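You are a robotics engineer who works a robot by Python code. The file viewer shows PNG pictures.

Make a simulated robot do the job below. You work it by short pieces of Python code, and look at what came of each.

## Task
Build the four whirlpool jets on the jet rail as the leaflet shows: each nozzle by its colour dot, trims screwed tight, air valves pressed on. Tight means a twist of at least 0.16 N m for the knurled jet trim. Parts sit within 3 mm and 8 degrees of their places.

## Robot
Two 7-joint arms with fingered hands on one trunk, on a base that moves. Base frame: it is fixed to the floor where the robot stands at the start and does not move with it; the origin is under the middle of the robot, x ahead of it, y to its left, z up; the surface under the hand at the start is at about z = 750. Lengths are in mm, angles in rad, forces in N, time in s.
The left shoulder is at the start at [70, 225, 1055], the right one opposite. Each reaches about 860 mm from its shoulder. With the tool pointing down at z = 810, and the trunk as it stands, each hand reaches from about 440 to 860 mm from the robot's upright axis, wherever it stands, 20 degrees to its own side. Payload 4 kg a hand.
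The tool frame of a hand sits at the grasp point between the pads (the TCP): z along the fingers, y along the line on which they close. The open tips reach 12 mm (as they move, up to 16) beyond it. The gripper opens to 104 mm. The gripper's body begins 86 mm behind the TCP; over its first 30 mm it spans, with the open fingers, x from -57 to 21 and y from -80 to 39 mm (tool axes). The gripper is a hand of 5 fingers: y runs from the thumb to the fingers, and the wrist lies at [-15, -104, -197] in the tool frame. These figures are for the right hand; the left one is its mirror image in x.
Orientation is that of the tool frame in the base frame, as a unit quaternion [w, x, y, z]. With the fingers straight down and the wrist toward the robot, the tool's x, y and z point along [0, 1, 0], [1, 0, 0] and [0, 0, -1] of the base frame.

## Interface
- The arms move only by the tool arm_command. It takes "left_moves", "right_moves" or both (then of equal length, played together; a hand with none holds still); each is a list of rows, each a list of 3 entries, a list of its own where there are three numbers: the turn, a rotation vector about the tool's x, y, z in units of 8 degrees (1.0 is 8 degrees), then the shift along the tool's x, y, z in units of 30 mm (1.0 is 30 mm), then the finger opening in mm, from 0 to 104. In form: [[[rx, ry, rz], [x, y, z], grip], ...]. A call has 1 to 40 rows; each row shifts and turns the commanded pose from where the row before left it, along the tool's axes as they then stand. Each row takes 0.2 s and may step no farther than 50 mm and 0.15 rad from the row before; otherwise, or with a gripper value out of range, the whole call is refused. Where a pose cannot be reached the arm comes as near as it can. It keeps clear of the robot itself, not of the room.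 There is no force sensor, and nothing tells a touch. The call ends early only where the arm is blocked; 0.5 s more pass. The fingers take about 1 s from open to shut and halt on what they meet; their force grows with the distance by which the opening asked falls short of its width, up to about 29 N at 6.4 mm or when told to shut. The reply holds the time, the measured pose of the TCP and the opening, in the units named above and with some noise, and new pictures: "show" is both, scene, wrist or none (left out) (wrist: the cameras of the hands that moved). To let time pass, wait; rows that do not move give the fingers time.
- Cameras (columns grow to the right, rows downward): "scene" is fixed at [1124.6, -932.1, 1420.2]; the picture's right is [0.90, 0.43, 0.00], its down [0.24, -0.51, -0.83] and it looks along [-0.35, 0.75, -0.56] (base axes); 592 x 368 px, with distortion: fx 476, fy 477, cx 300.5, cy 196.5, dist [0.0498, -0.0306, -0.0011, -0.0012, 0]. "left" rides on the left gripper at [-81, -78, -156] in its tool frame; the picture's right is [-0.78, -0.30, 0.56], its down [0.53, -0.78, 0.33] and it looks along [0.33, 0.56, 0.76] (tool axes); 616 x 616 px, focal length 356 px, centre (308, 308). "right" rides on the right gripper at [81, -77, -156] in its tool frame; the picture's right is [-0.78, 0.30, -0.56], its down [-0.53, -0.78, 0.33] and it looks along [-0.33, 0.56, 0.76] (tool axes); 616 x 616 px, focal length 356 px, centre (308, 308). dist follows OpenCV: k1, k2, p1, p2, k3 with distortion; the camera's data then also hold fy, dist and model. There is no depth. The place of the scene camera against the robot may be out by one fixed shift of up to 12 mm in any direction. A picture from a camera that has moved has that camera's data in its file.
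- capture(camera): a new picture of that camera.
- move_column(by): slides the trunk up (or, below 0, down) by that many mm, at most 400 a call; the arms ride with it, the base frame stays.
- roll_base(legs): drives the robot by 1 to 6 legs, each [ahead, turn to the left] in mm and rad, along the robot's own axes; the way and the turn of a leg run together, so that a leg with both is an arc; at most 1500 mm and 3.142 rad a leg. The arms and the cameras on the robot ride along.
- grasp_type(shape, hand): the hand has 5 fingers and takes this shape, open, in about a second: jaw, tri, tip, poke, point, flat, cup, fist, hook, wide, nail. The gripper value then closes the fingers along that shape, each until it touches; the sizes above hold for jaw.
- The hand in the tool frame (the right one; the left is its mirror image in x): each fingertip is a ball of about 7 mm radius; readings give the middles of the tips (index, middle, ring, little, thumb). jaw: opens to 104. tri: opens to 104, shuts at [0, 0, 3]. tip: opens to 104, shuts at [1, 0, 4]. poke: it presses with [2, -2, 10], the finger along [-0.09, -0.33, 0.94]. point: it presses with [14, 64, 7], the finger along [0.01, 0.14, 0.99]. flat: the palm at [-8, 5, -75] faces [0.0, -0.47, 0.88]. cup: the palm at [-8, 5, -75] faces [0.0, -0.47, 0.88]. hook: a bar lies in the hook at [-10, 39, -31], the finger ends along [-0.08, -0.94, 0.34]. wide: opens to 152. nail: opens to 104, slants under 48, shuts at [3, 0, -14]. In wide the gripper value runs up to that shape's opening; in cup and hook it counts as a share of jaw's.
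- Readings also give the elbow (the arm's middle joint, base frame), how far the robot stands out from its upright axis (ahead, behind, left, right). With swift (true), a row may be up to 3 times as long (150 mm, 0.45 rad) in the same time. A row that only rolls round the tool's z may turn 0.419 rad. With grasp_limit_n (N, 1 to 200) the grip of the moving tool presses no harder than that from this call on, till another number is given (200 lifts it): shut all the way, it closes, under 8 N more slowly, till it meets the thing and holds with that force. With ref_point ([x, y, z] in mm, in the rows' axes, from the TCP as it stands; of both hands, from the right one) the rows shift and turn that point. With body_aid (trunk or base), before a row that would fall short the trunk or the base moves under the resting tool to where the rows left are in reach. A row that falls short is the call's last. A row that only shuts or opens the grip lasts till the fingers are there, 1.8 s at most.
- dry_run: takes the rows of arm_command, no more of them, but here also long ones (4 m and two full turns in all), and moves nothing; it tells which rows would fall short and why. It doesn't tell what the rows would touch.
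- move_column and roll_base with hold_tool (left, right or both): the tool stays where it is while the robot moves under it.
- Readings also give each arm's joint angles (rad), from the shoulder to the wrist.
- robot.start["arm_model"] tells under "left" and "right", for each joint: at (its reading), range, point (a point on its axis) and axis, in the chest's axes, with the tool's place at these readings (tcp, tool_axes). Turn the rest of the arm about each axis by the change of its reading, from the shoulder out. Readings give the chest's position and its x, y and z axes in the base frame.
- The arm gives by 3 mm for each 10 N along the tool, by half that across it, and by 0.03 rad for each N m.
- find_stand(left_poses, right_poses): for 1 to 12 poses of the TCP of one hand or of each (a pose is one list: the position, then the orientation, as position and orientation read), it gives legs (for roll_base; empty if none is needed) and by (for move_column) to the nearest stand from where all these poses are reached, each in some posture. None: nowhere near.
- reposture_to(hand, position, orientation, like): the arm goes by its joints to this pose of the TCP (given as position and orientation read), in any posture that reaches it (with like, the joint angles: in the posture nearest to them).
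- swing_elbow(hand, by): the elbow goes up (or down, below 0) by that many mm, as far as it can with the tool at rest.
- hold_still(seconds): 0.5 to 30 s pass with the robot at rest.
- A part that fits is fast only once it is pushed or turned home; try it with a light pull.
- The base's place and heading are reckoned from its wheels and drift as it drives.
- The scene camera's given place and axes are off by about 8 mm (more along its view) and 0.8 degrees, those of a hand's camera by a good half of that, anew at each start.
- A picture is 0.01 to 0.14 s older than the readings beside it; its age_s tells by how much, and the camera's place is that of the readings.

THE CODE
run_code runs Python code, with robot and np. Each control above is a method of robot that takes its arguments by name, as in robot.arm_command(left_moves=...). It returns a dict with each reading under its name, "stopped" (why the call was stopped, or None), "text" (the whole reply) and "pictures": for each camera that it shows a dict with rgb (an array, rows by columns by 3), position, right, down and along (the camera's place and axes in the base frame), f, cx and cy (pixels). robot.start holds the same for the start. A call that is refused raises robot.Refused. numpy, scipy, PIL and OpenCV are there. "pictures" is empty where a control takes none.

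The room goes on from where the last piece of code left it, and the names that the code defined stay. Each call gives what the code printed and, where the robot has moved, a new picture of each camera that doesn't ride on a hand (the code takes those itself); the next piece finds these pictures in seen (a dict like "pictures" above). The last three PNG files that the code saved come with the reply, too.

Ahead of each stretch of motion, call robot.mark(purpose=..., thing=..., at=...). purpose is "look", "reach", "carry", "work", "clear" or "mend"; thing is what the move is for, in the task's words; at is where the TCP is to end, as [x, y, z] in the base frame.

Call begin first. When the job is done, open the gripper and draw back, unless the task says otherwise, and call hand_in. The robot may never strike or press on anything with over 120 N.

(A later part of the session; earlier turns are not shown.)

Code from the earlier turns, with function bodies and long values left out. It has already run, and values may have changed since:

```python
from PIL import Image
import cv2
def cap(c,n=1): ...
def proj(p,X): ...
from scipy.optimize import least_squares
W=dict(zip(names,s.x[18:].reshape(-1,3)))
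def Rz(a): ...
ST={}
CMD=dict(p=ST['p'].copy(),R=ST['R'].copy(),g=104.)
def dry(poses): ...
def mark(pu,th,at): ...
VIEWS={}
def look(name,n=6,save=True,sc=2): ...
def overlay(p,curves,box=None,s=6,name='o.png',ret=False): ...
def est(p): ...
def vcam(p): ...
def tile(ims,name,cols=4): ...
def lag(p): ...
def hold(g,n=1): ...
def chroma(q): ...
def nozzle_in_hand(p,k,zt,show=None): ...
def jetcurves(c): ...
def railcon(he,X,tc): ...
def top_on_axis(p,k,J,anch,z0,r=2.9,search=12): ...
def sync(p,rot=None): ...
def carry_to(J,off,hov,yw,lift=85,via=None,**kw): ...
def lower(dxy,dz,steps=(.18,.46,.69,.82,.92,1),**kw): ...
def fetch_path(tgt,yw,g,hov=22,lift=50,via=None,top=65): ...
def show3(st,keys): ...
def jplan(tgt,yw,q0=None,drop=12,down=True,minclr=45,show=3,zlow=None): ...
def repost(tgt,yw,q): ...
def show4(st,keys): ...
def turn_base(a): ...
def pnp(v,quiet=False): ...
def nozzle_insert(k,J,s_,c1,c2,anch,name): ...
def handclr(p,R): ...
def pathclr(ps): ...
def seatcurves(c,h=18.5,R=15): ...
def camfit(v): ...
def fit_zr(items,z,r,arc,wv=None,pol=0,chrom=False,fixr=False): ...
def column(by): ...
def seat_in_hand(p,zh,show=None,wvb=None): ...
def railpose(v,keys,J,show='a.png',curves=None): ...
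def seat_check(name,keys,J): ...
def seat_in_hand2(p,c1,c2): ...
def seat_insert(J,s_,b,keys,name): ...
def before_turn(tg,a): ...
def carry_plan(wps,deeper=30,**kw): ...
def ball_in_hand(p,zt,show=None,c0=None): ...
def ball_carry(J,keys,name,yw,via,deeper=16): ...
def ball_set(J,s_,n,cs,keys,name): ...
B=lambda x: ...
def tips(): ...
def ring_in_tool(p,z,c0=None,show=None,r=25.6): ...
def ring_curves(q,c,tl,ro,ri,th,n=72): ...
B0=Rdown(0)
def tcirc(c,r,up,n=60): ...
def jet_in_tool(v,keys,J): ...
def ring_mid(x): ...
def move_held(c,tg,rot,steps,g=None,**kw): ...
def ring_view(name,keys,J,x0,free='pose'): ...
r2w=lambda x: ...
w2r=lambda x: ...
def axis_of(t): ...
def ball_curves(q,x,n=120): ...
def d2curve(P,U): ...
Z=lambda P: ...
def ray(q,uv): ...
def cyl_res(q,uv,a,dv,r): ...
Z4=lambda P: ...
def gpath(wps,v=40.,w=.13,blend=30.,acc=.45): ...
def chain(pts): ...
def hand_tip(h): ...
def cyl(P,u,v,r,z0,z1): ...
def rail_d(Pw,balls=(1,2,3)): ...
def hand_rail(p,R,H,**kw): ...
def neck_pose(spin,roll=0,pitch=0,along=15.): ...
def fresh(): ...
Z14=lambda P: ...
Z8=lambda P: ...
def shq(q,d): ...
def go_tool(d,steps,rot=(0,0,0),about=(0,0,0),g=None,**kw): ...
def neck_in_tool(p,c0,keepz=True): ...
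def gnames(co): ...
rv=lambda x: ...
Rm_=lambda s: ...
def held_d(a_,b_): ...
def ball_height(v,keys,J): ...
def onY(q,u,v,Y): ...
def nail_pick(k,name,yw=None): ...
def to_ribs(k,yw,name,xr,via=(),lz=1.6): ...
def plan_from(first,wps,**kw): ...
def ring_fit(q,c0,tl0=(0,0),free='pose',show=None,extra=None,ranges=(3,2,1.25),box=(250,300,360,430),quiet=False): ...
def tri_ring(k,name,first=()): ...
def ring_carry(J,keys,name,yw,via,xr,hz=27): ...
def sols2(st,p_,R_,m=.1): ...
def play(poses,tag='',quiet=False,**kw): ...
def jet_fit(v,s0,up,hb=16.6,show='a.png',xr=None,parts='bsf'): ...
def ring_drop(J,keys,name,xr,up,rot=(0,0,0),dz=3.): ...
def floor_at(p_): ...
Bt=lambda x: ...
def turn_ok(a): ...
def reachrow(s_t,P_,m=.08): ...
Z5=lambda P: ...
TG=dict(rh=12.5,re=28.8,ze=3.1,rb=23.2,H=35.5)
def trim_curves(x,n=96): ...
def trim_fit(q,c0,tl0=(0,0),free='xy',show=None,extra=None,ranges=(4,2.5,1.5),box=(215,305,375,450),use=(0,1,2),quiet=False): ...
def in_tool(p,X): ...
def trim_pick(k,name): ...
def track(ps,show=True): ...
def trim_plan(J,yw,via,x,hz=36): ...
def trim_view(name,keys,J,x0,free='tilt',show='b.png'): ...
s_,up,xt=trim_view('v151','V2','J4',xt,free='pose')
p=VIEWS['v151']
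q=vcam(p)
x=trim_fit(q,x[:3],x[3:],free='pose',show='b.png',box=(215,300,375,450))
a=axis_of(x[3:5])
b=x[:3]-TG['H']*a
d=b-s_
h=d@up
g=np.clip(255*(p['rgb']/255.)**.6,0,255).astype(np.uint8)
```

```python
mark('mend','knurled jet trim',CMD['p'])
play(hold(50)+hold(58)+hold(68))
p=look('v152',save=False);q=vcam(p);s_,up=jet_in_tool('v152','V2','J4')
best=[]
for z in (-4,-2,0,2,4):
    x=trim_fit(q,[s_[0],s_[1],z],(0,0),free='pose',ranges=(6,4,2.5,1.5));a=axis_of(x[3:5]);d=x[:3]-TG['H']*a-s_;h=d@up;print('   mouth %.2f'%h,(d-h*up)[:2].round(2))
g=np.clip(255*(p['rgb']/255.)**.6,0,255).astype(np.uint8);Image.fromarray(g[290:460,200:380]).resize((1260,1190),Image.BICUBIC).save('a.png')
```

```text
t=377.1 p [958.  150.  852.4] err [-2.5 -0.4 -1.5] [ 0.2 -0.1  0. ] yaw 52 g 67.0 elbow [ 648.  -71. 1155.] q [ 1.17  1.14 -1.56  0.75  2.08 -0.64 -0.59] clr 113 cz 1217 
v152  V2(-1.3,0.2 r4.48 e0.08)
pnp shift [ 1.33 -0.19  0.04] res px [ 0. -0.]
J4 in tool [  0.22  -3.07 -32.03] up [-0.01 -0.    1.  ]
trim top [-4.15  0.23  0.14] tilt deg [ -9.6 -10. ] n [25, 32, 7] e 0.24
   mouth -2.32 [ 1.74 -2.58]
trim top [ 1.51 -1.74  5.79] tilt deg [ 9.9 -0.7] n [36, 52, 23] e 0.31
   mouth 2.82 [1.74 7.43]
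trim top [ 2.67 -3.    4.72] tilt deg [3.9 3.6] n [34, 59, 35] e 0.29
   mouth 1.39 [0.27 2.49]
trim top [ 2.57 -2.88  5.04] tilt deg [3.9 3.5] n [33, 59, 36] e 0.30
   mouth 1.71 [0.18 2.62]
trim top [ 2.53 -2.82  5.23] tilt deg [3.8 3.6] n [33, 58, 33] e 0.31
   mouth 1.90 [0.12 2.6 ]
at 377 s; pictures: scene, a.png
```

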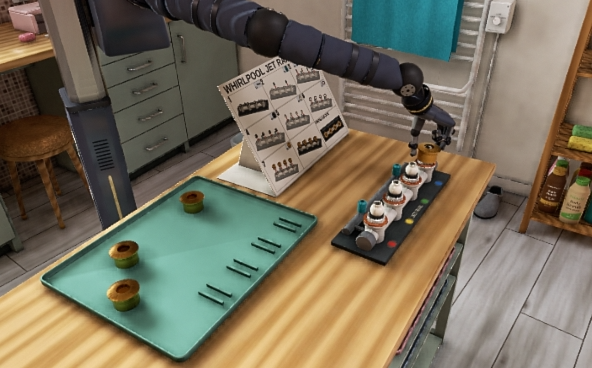

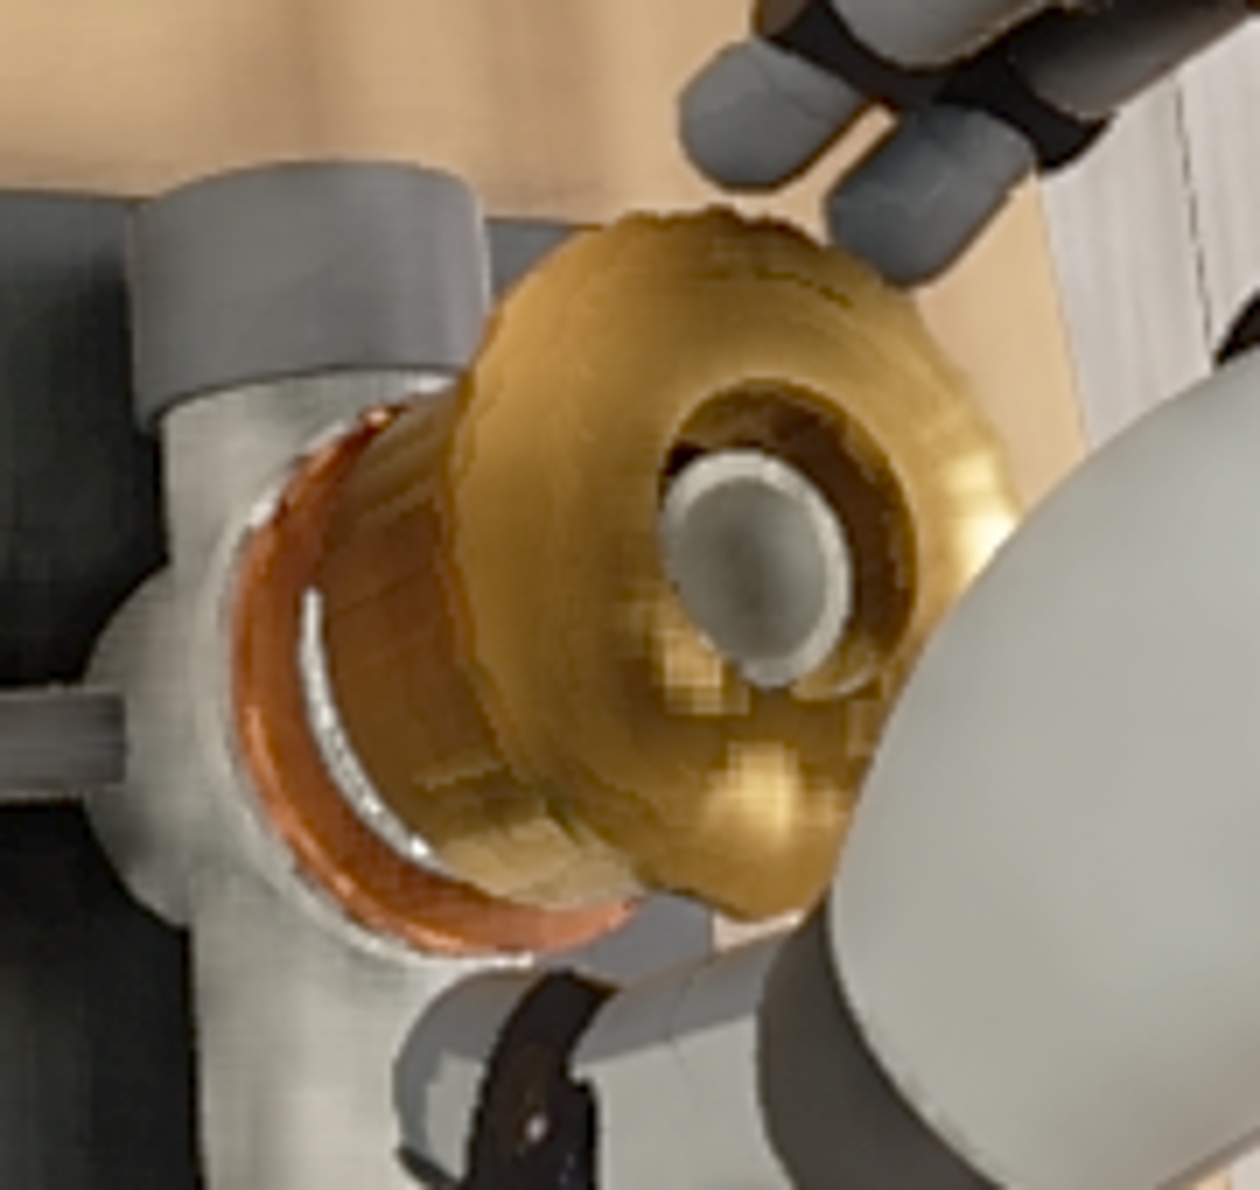

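```python
x=trim_fit(q,[2.6,-2.9,5],np.radians([3.9,3.5]),free='pose',show='b.png',box=(205,295,375,450),extra=[tcirc(s_-9*up,25.25,up,90),tcirc(s_+32.6*up,9.4,up,36)])
sc=cap('scene',12);u=proj(sc,W['J4']+[0,0,20])[0];print(u)
x0,y0=int(u[0])-45,int(u[1])-35
Image.fromarray(sc['rgb'][y0:y0+90,x0:x0+90]).resize((1080,1080),Image.BICUBIC).save('s.png')
print([k for k in VIEWS][-12:])
```

```text
trim top [ 2.6  -2.9   4.97] tilt deg [3.9 3.6] n [33, 59, 36] e 0.31
[426.43 153.53]
['v142', 'v143', 'v144', 'v145', 'v146', 'v147a', 'v147b', 'v148', 'v149', 'v150', 'v151', 'v152']
at 377 s; pictures: b.png, s.png
```

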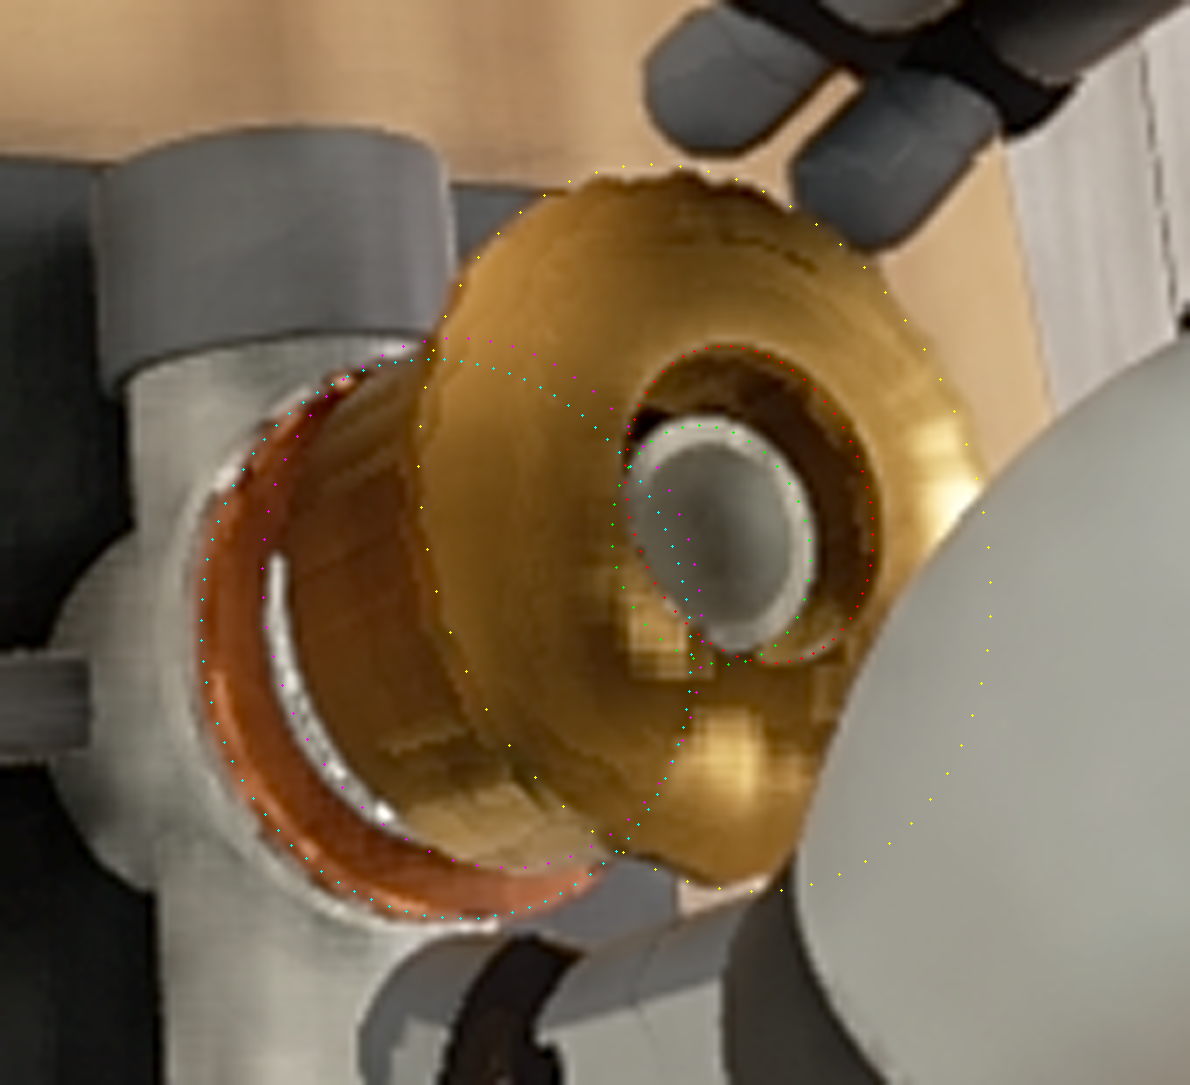

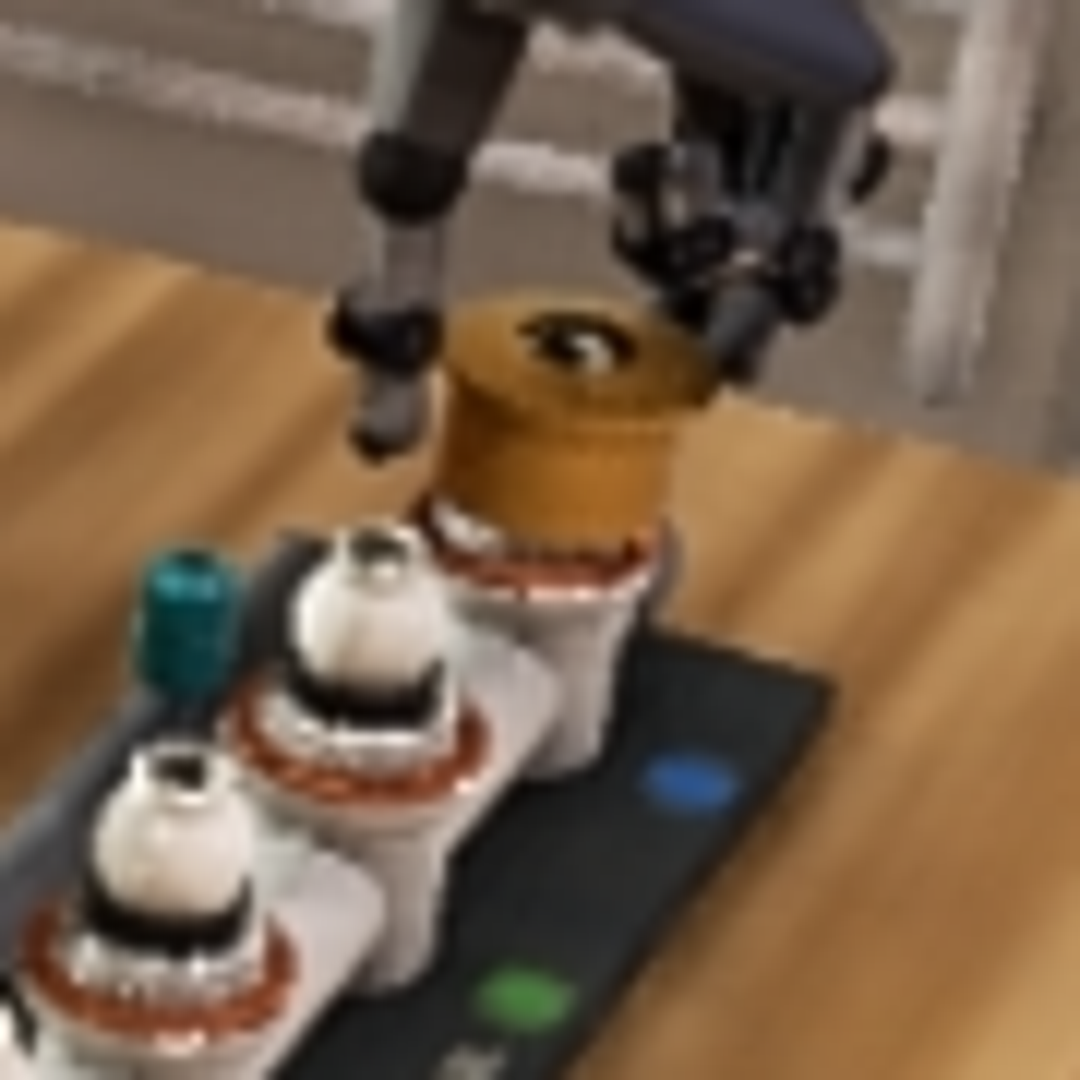

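```python
def pts_fit(q,P,x0,org,s,free=(0,1,2,3,4)):
    P=[(np.array(a,float)+.5)/s+org if len(a) else np.zeros((0,2)) for a in P];x=np.array(x0,float);free=list(free)
    def f(y):
        z=x.copy();z[free]=y;o=[]
        for C,A in zip(trim_curves(z,720),P):
            U=proj(q,C).astype(np.float32)
            o+= [cv2.pointPolygonTest(U,tuple(map(float,a)),True) for a in A]
        return np.array(o)
    s_=least_squares(f,x[free],diff_step=None,x_scale=np.array([1,1,1,.02,.02])[free],jac=lambda y:np.array([(f(y+d)-f(y-d))/(2*d.sum()) for d in np.diag(np.array([.05,.05,.05,.002,.002])[free])]).T,loss='soft_l1',f_scale=.4)
    x[free]=s_.x;print(x[:3].round(2),np.degrees(x[3:]).round(1),'res',s_.fun.round(1));return x
Pm=[(290,570),(297,640),(320,720),(360,785),(410,835),(470,862),(530,872),(590,862),(335,405),(385,365)]
Pe=[(420,420),(440,335),(480,262),(540,205),(610,178),(690,172),(780,203),(860,268),(925,355),(975,460),(720,883),(780,880)]
Ph=[(730,345),(660,370),(628,440),(625,500),(660,600),(720,655),(790,665),(850,635),(880,540),(865,440),(810,375)]
x2=pts_fit(q,[Ph,Pe,Pm],x,np.array([205,295]),7)
a=axis_of(x2[3:5]);d=x2[:3]-TG['H']*a-s_;h=d@up;print('mouth %.2f'%h,(d-h*up)[:2].round(2))
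g=dict(q);g['rgb']=np.clip(255*(q['rgb']/255.)**.6,0,255).astype(np.uint8);overlay(g,trim_curves(x2,60),box=[205,295,375,450],s=7,name='b.png')
# the same pose in the scene camera
t_,R_=est(p);M=R_@B0.T
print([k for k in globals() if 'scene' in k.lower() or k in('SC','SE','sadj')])
def toW(C): return W['J4']+(M@(C-s_).T).T
overlay(sc,[toW(c) for c in trim_curves(x2,40)]+[tcirc(W['J4']-[0,0,9],25.25,np.array([0,0,1.]),40),tcirc(W['J3']-[0,0,9],25.25,np.array([0,0,1.]),40)],box=[x0,y0,x0+90,y0+90],s=12,name='s.png')
```

```text
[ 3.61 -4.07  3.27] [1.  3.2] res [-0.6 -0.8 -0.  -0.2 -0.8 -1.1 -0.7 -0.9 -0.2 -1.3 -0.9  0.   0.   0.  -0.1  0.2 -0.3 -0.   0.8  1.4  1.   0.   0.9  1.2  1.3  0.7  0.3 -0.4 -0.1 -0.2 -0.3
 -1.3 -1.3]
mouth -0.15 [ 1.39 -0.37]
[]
at 377 s; pictures: b.png, s.png
```

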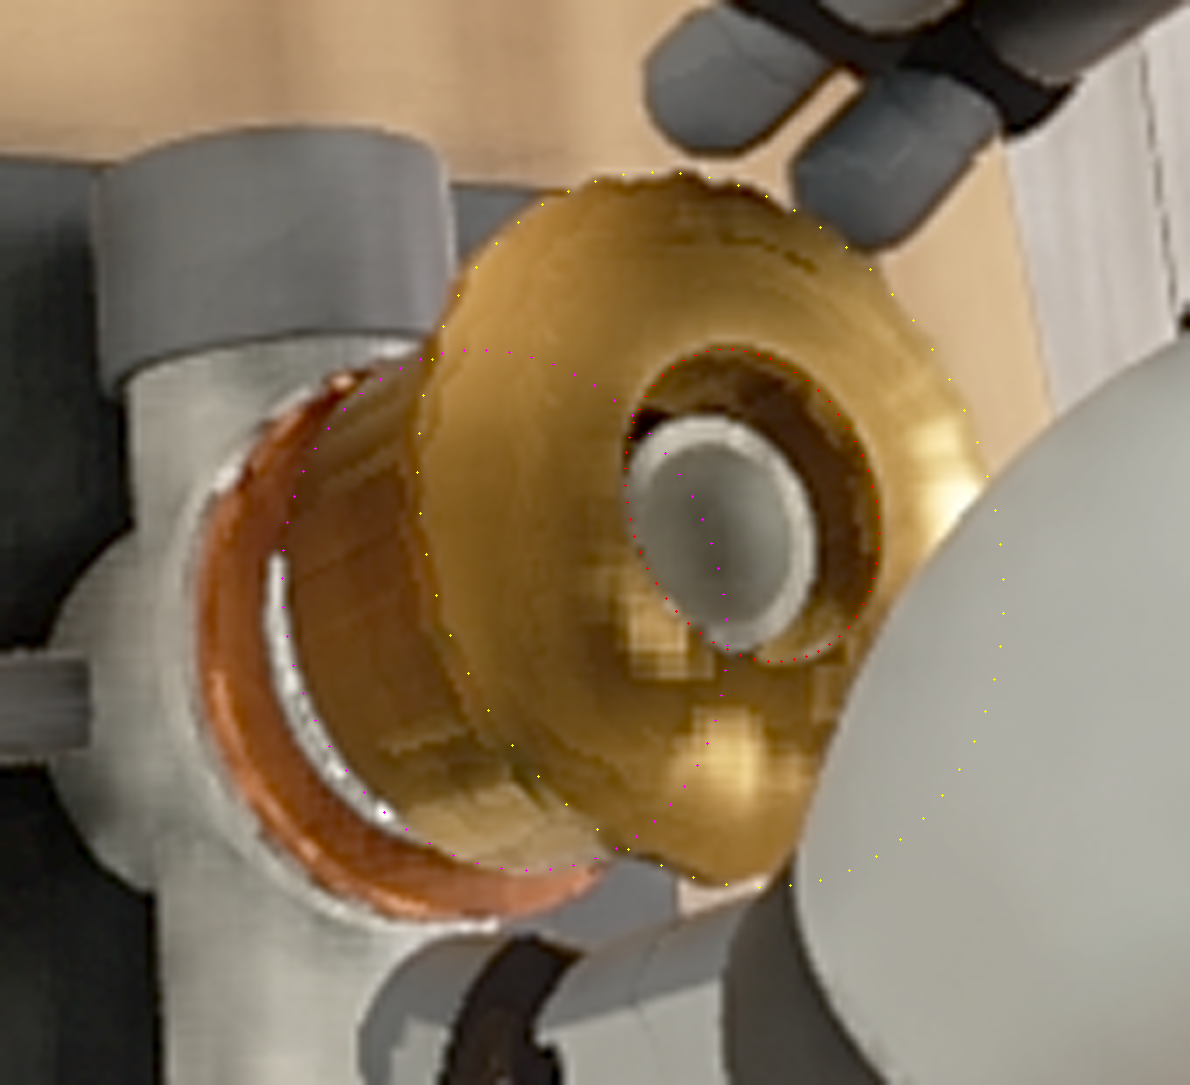

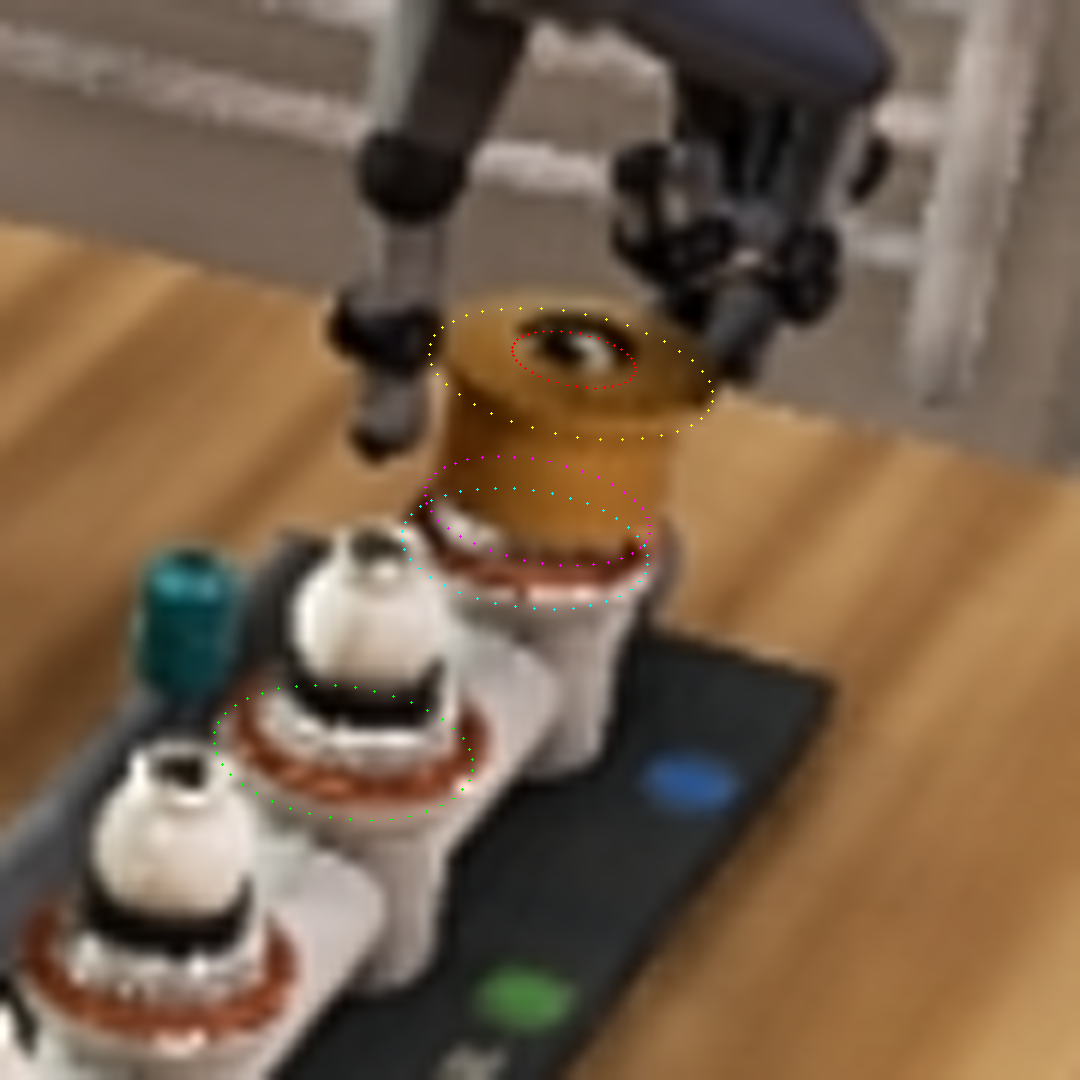

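```python
print(tips()[[0,1,4]],ST['g'])
for v in ['v147a','v147b','v148','v150','v151','v152']:
    print(v, VIEWS[v]['tp'])
    for z in (1,4.5,7):
        c0=np.array([0,-1.5,z]) if v<'v151' else np.array([1,-3.5,z])
        trim_fit(vcam(VIEWS[v]),c0,free='pose',ranges=(6,4,2.5,1.5,1.5))
ims=[]
for v in ['v147a','v147b','v148','v151']:
    g=np.clip(255*(VIEWS[v]['rgb']/255.)**.6,0,255).astype(np.uint8);ims.append(cv2.resize(g[290:470,210:390],None,fx=4,fy=4,interpolation=cv2.INTER_CUBIC))
tile(ims,'a.png',2)
```

```text
[[ 41.2   8.7  -3.7]
 [ 40.4  -7.9  -3.5]
 [-41.6  -0.6  -2.6]] 67.0
v147a [ 680.5 -529.6  787. ]
trim top [-0.1  -1.58  0.73] tilt deg [0.4 0.8] n [55, 55, 37] e 0.17
trim top [-0.1  -1.58  0.73] tilt deg [0.4 0.8] n [55, 55, 37] e 0.17
trim top [-0.1  -1.58  0.73] tilt deg [0.4 0.8] n [55, 55, 37] e 0.17
v147b [ 680.6 -529.6  786.9]
trim top [-0.2  -2.04  0.96] tilt deg [0.1 0. ] n [56, 49, 30] e 0.15
trim top [-0.2  -2.04  0.97] tilt deg [0.1 0. ] n [56, 49, 30] e 0.15
trim top [-0.2  -2.04  0.97] tilt deg [0.1 0. ] n [56, 49, 30] e 0.15
v148 [959.4 151.3 880.1]
trim top [-3.99 -0.04  8.29] tilt deg [0.3 3.8] n [33, 48, 16] e 0.27
trim top [-0.74 -2.75  1.47] tilt deg [ 0.1 -0.5] n [29, 53, 30] e 0.24
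trim top [-0.74 -2.75  1.42] tilt deg [ 0.1 -0.7] n [28, 53, 31] e 0.24
v150 [959.8 149.2 856.9]
trim top [-0.73 -2.91  1.69] tilt deg [ 0.6 -0.6] n [24, 55, 31] e 0.21
trim top [-0.73 -2.91  1.7 ] tilt deg [ 0.6 -0.6] n [24, 55, 31] e 0.21
trim top [-0.73 -2.91  1.7 ] tilt deg [ 0.6 -0.6] n [24, 55, 31] e 0.21
v151 [959.2 151.5 853.4]
trim top [-1.3  -2.36  9.18] tilt deg [ 4.7 -2. ] n [18, 43, 24] e 0.28
trim top [-1.28 -2.4   9.25] tilt deg [ 4.4 -2.1] n [18, 48, 24] e 0.31
trim top [ 0.59 -4.32  5.33] tilt deg [ 2.8 -5.5] n [17, 49, 33] e 0.23
v152 [958.  150.  852.4]
trim top [ 4.19 -4.19  2.23] tilt deg [2.9 1.8] n [35, 61, 32] e 0.32
trim top [ 2.72 -2.97  4.94] tilt deg [3.6 3.3] n [33, 59, 24] e 0.32
trim top [ 3.48 -3.6   4.14] tilt deg [0.6 3.6] n [34, 62, 35] e 0.27
at 377 s; pictures: a.png
```

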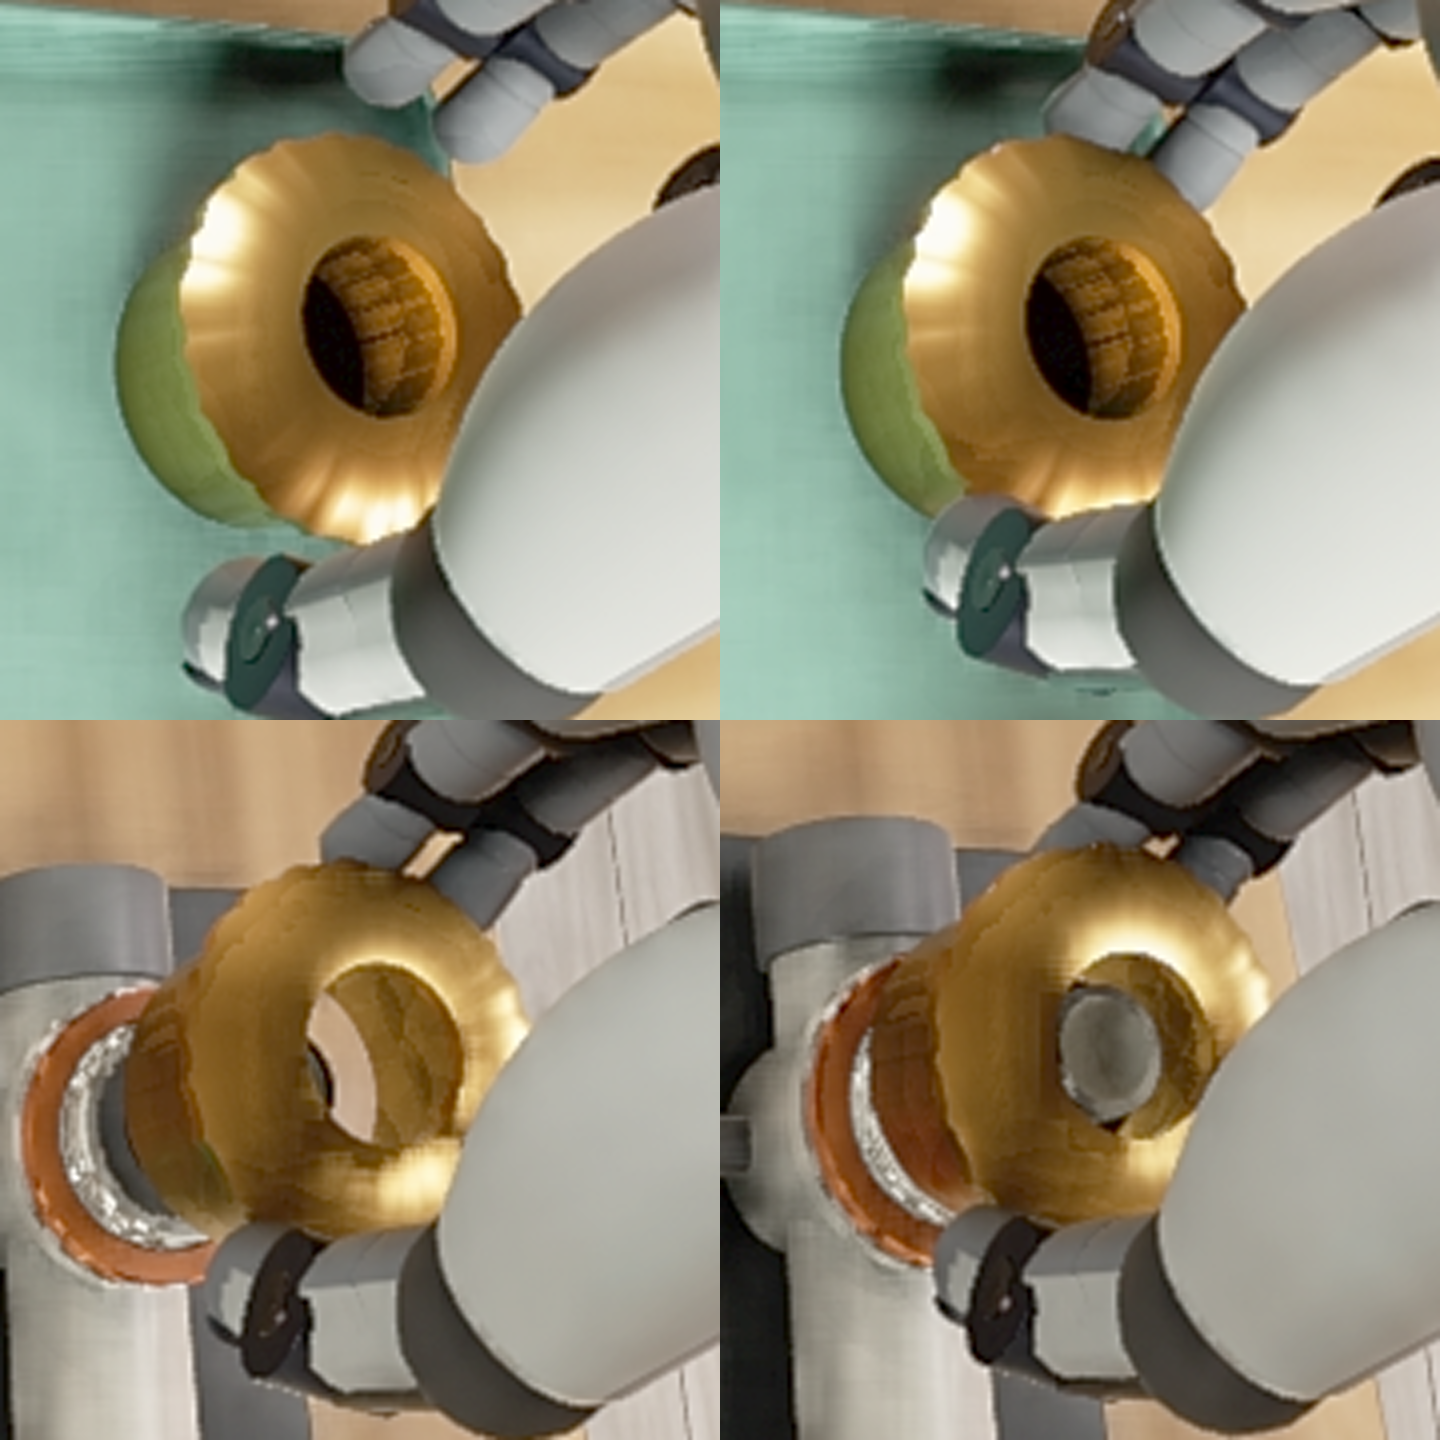

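```python
d=np.array([3.55,-3.9,3.5])-[.3,-.3,-.8]
mark('mend','knurled jet trim',CMD['p']+CMD['R']@B0.T@d)
go_tool(d,((.3,.3),(.75,.75),(1,1),(1,1)),rot=np.radians([.9,3.0,0]))
p=look('v153',save=False);q=vcam(p);s_,up=jet_in_tool('v153','V2','J4')
x=trim_fit(q,[.3,-.3,-.8],(0,0),free='pose',ranges=(4,2.5,1.5,1.5),show='b.png');a=axis_of(x[3:5]);dd=x[:3]-TG['H']*a-s_;h=dd@up;print('   mouth %.2f'%h,(dd-h*up)[:2].round(2),lag(p))
```

```text
t=378.0 p [965.2 150.7 856.6] err [-0.2 -0.1 -1.5] [-0.1 -0.4  0. ] yaw 52 g 67.0 elbow [ 647.  -47. 1153.] q [ 1.2   1.08 -1.55  0.62  2.07 -0.75 -0.62] clr 112 cz 1217 
v153  V2(-0.4,0.2 r4.44 e0.08)
pnp shift [ 0.38 -0.2   0.01] res px [0. 0.]
J4 in tool [ -1.39   0.32 -35.92] up [-0.06  0.01  1.  ]
trim top [ 0.24 -0.17 -0.56] tilt deg [0.1 0.8] n [28, 71, 33] e 0.23
   mouth -0.20 [ 1.14 -0.45] [-0.66 -0.57 -1.51]
at 378 s; pictures: scene, b.png
```

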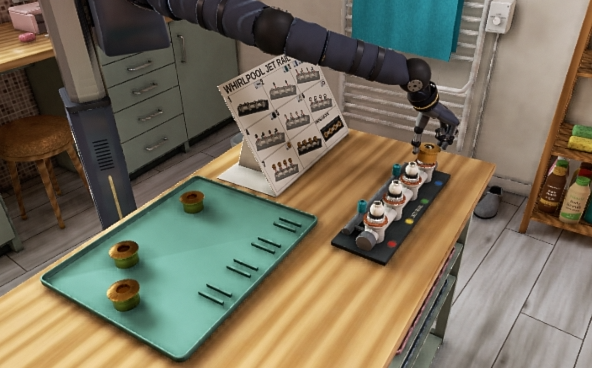

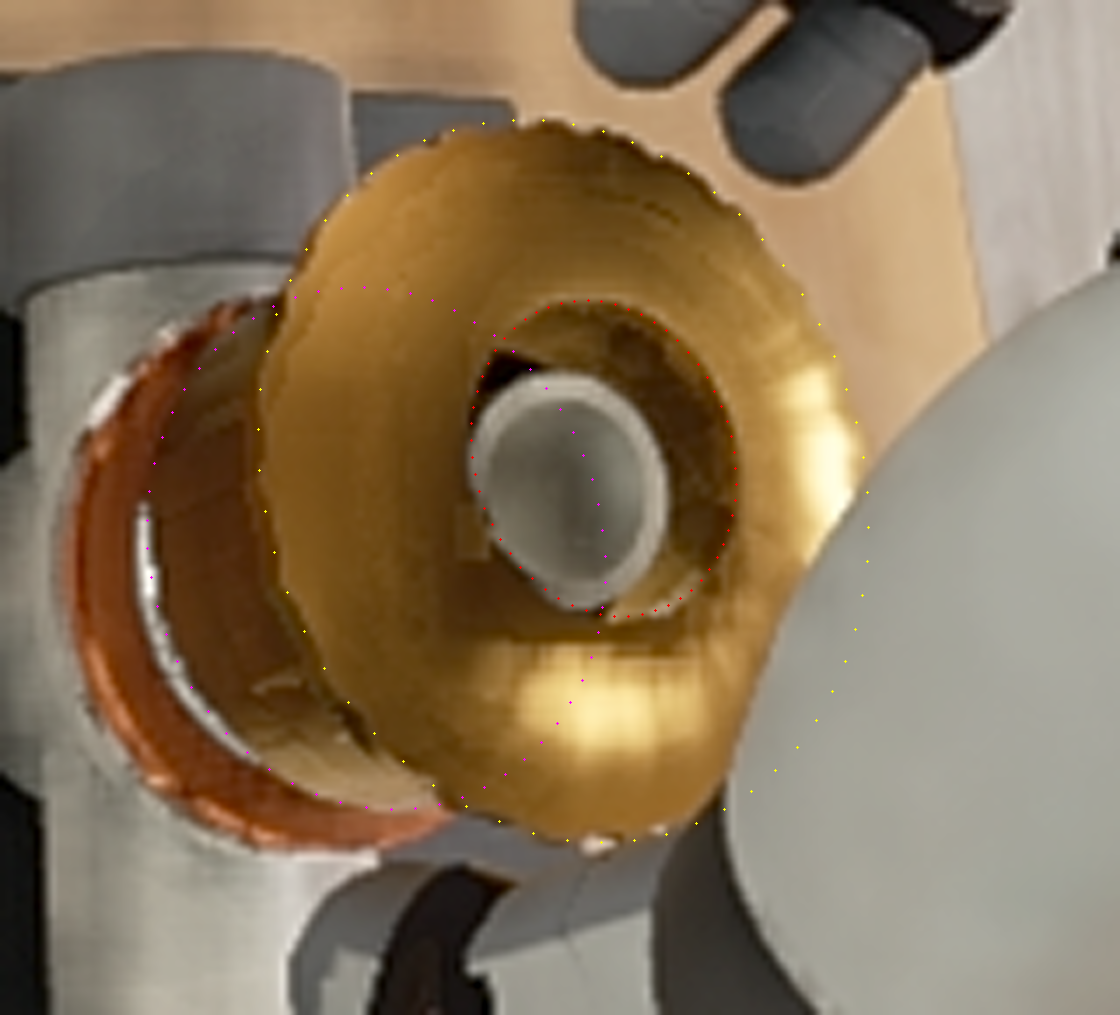

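```python
play(hold(0,2),grasp_limit_n=12)
s_,up,xt=trim_view('v154','V2','J4',x,free='pose')
```

```text
t=379.9 p [962.5 149.6 856.6] err [-2.9 -1.2 -1.5] [-0.3 -0.3  0. ] yaw 52 g 49.3 elbow [ 647.  -47. 1153.] q [ 1.2   1.08 -1.55  0.61  2.07 -0.75 -0.62] clr 111 cz 1216 
trim top [-2.27  1.91 -1.67] tilt deg [ 0. -3.] n [52, 59, 31] e 0.24
v154  V2(-1.6,0.9 r4.44 e0.10)
pnp shift [ 1.62 -0.81  0.04] res px [0. 0.]
J4 in tool [  0.5    0.91 -35.75] up [-0.07  0.01  1.  ]
mouth over rim -1.30 off axis [-1.02  1.02] lean [0.4 0.8] lag [-2.59 -1.65 -1.6 ] [ 30.1   8.8  -3.7  29.9  -8.4  -3.5 -35.9   0.2  -2.2]
at 380 s; pictures: scene, b.png
```

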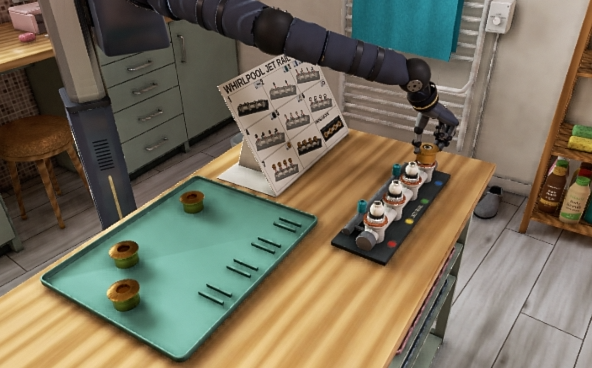

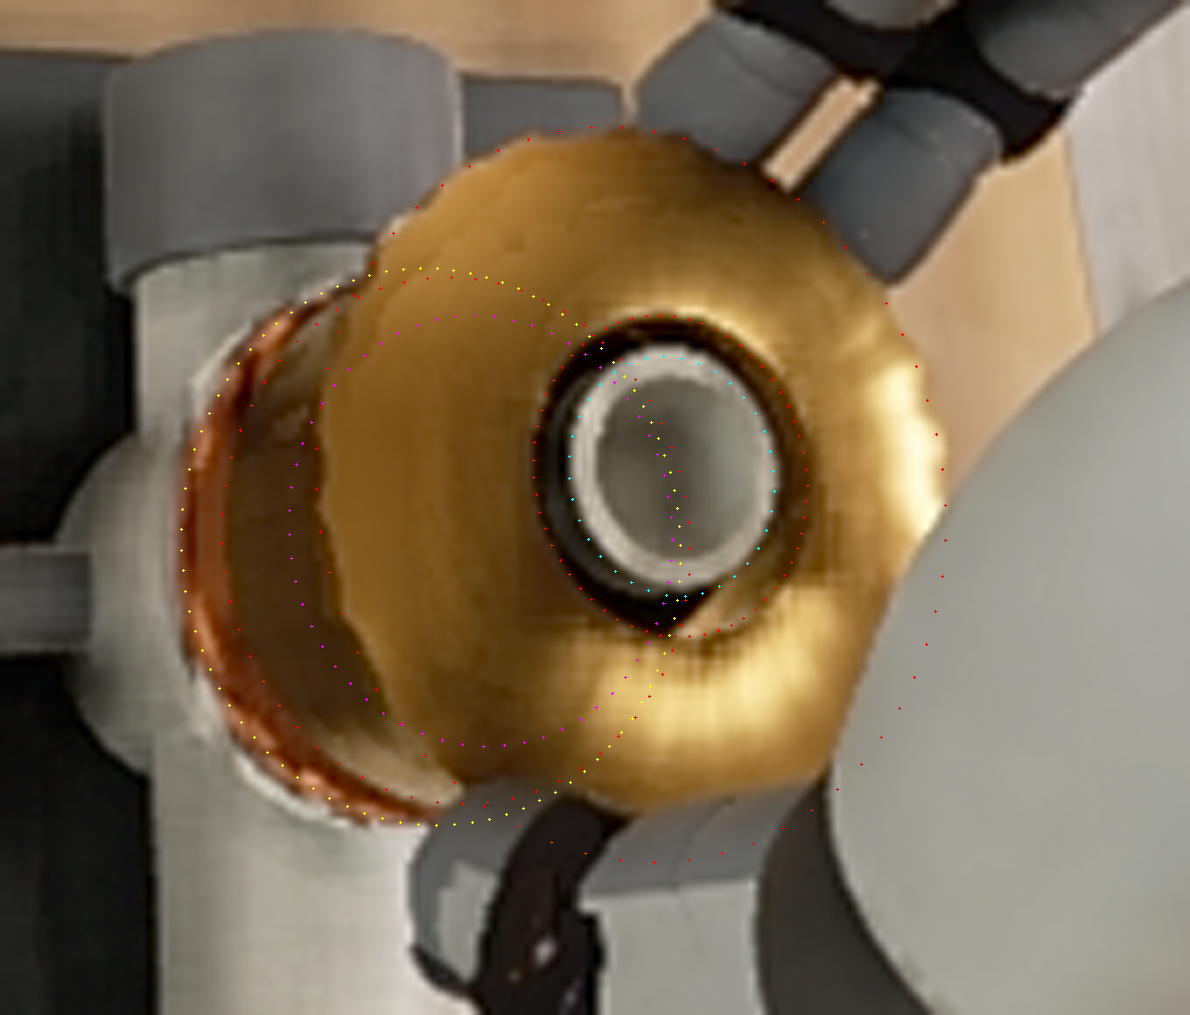

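```python
def ease(T,w,acc=.45):
    n=1
    while True:
        pr=np.minimum(1,acc*np.minimum(np.arange(1,n+1),np.arange(n,0,-1)))
        if pr.sum()*w>=abs(T): return np.cumsum(pr)/pr.sum()
        n+=1
def stroke_ps(ax,da,dz=0,shift=(0,0,0),w=.14,g=None,acc=.45):
    """turn by da about the upright axis through ax; shift (base frame) is taken up early"""
    p0,R0=CMD['p'].copy(),CMD['R'];ax=np.r_[ax[:2],p0[2]];o=[]
    for s in ease(da,w,acc):
        Rr=Rz(da*s);o.append((ax+Rr@(p0+np.array(shift)*min(1,s*6)-ax)+[0,0,dz*s],Rr@R0,CMD['g'] if g is None else g))
    return o
p=VIEWS['v154'];t_,R_=est(p);M=R_@B0.T;AX=t_+M@(s_+32*up);print(AX,W['J4'],CMD['p'],t_)
for da in (-90,-100,-110,-120):
    ps=stroke_ps(AX+[.7,.6,0],np.radians(da),-1,(-1.8,-1,0));print(da,dry(ps)[:300]);
track(ps)
print([l for l in ST['r']['text'].split('\n') if 'allow' in l])
```

```text
[960.73 148.42 852.84] [962.36 147.51 820.89] [965.38 150.79 858.14] [962.8  149.14 856.54]
-90 every row is in reach
right fingertips at the last pose, as now bent (base frame): [[990.0, 136.0, 850.0], [980.0, 122.0, 850.0], [944.0, 128.0, 920.0], [937.0, 119.0, 925.0], [934.0, 170.0, 855.0]]
-100 every row is in reach
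right fingertips at the last pose, as now bent (base frame): [[988.0, 131.0, 850.0], [975.0, 120.0, 850.0], [940.0, 131.0, 920.0], [932.0, 124.0, 924.0], [938.0, 175.0, 855.0]]
-110 every row is in reach
right fingertips at the last pose, as now bent (base frame): [[984.0, 127.0, 850.0], [970.0, 118.0, 850.0], [938.0, 136.0, 919.0], [928.0, 130.0, 924.0], [943.0, 179.0, 855.0]]
-120 right hand would fall short: row 16 (row 16: joint 4 at its end (1 is at the shoulder); short by 2.0 mm and 0.052 rad; the last pose is in reach with the trunk moved by -100.0 mm; with body_aid the robot looks for a place from which the rows are in reach)
right fingertips at the last pose, as now be
-0.7/113/0.61 -0.7/119/0.71 -0.6/124/0.79 -0.6/127/0.74 -0.6/129/0.68 -0.7/132/0.63 -0.7/134/0.57 -0.8/132/0.59 -0.9/131/0.61 -1.0/129/0.63 -1.0/127/0.64 -1.1/124/0.65 -1.2/120/0.62 -1.2/115/0.49 none none none [ 1.37  0.8  -1.91  0.52  1.31 -1.24  1.74]
["right joints allow a turn about the tool's z of: [0.175, -0.175]"]
at 380 s; pictures: scene
```

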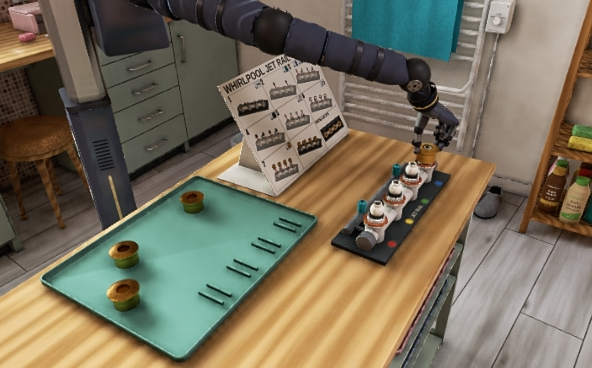

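```python
ps=stroke_ps(np.array([962.0,148.5]),np.radians(-100),-1.,(-1.4,-1.5,0));assert dry(ps).startswith('every')
mark('work','knurled jet trim',ps[-1][0]);play(ps)
p=look('v155');print(lag(p),tips()[[0,1,4]].ravel())
x=trim_fit(vcam(p),[-1.3,.9,-3.5],np.radians([-.6,-3.5]),free='pose',show='b.png')
t_,R_=est(p);M=R_@B0.T;print('top',t_+M@x[:3]-W['J4'],'axis',M@axis_of(x[3:5]))
```

```text
t=383.1 p [961.3 146.8 856.6] err [-1.1  0.4 -0.5] [ 0.  -0.2  0.1] yaw -48 g 48.6 elbow [ 647.   39. 1166.] q [ 1.4   0.82 -1.98  0.58  1.34 -1.21  1.75] clr 117 cz 1214 
[-1.69  1.   -0.43] [ 30.5   8.8  -3.9  31.9  -8.5  -3.4 -34.3   0.3  -2.8]
trim top [-0.96  0.03 -3.53] tilt deg [ 3.9 -0.1] n [48, 49, 34] e 0.19
top [-2.33  0.83 32.37] axis [-0.02 -0.1   0.99]
at 383 s; pictures: scene, w.png, b.png
```

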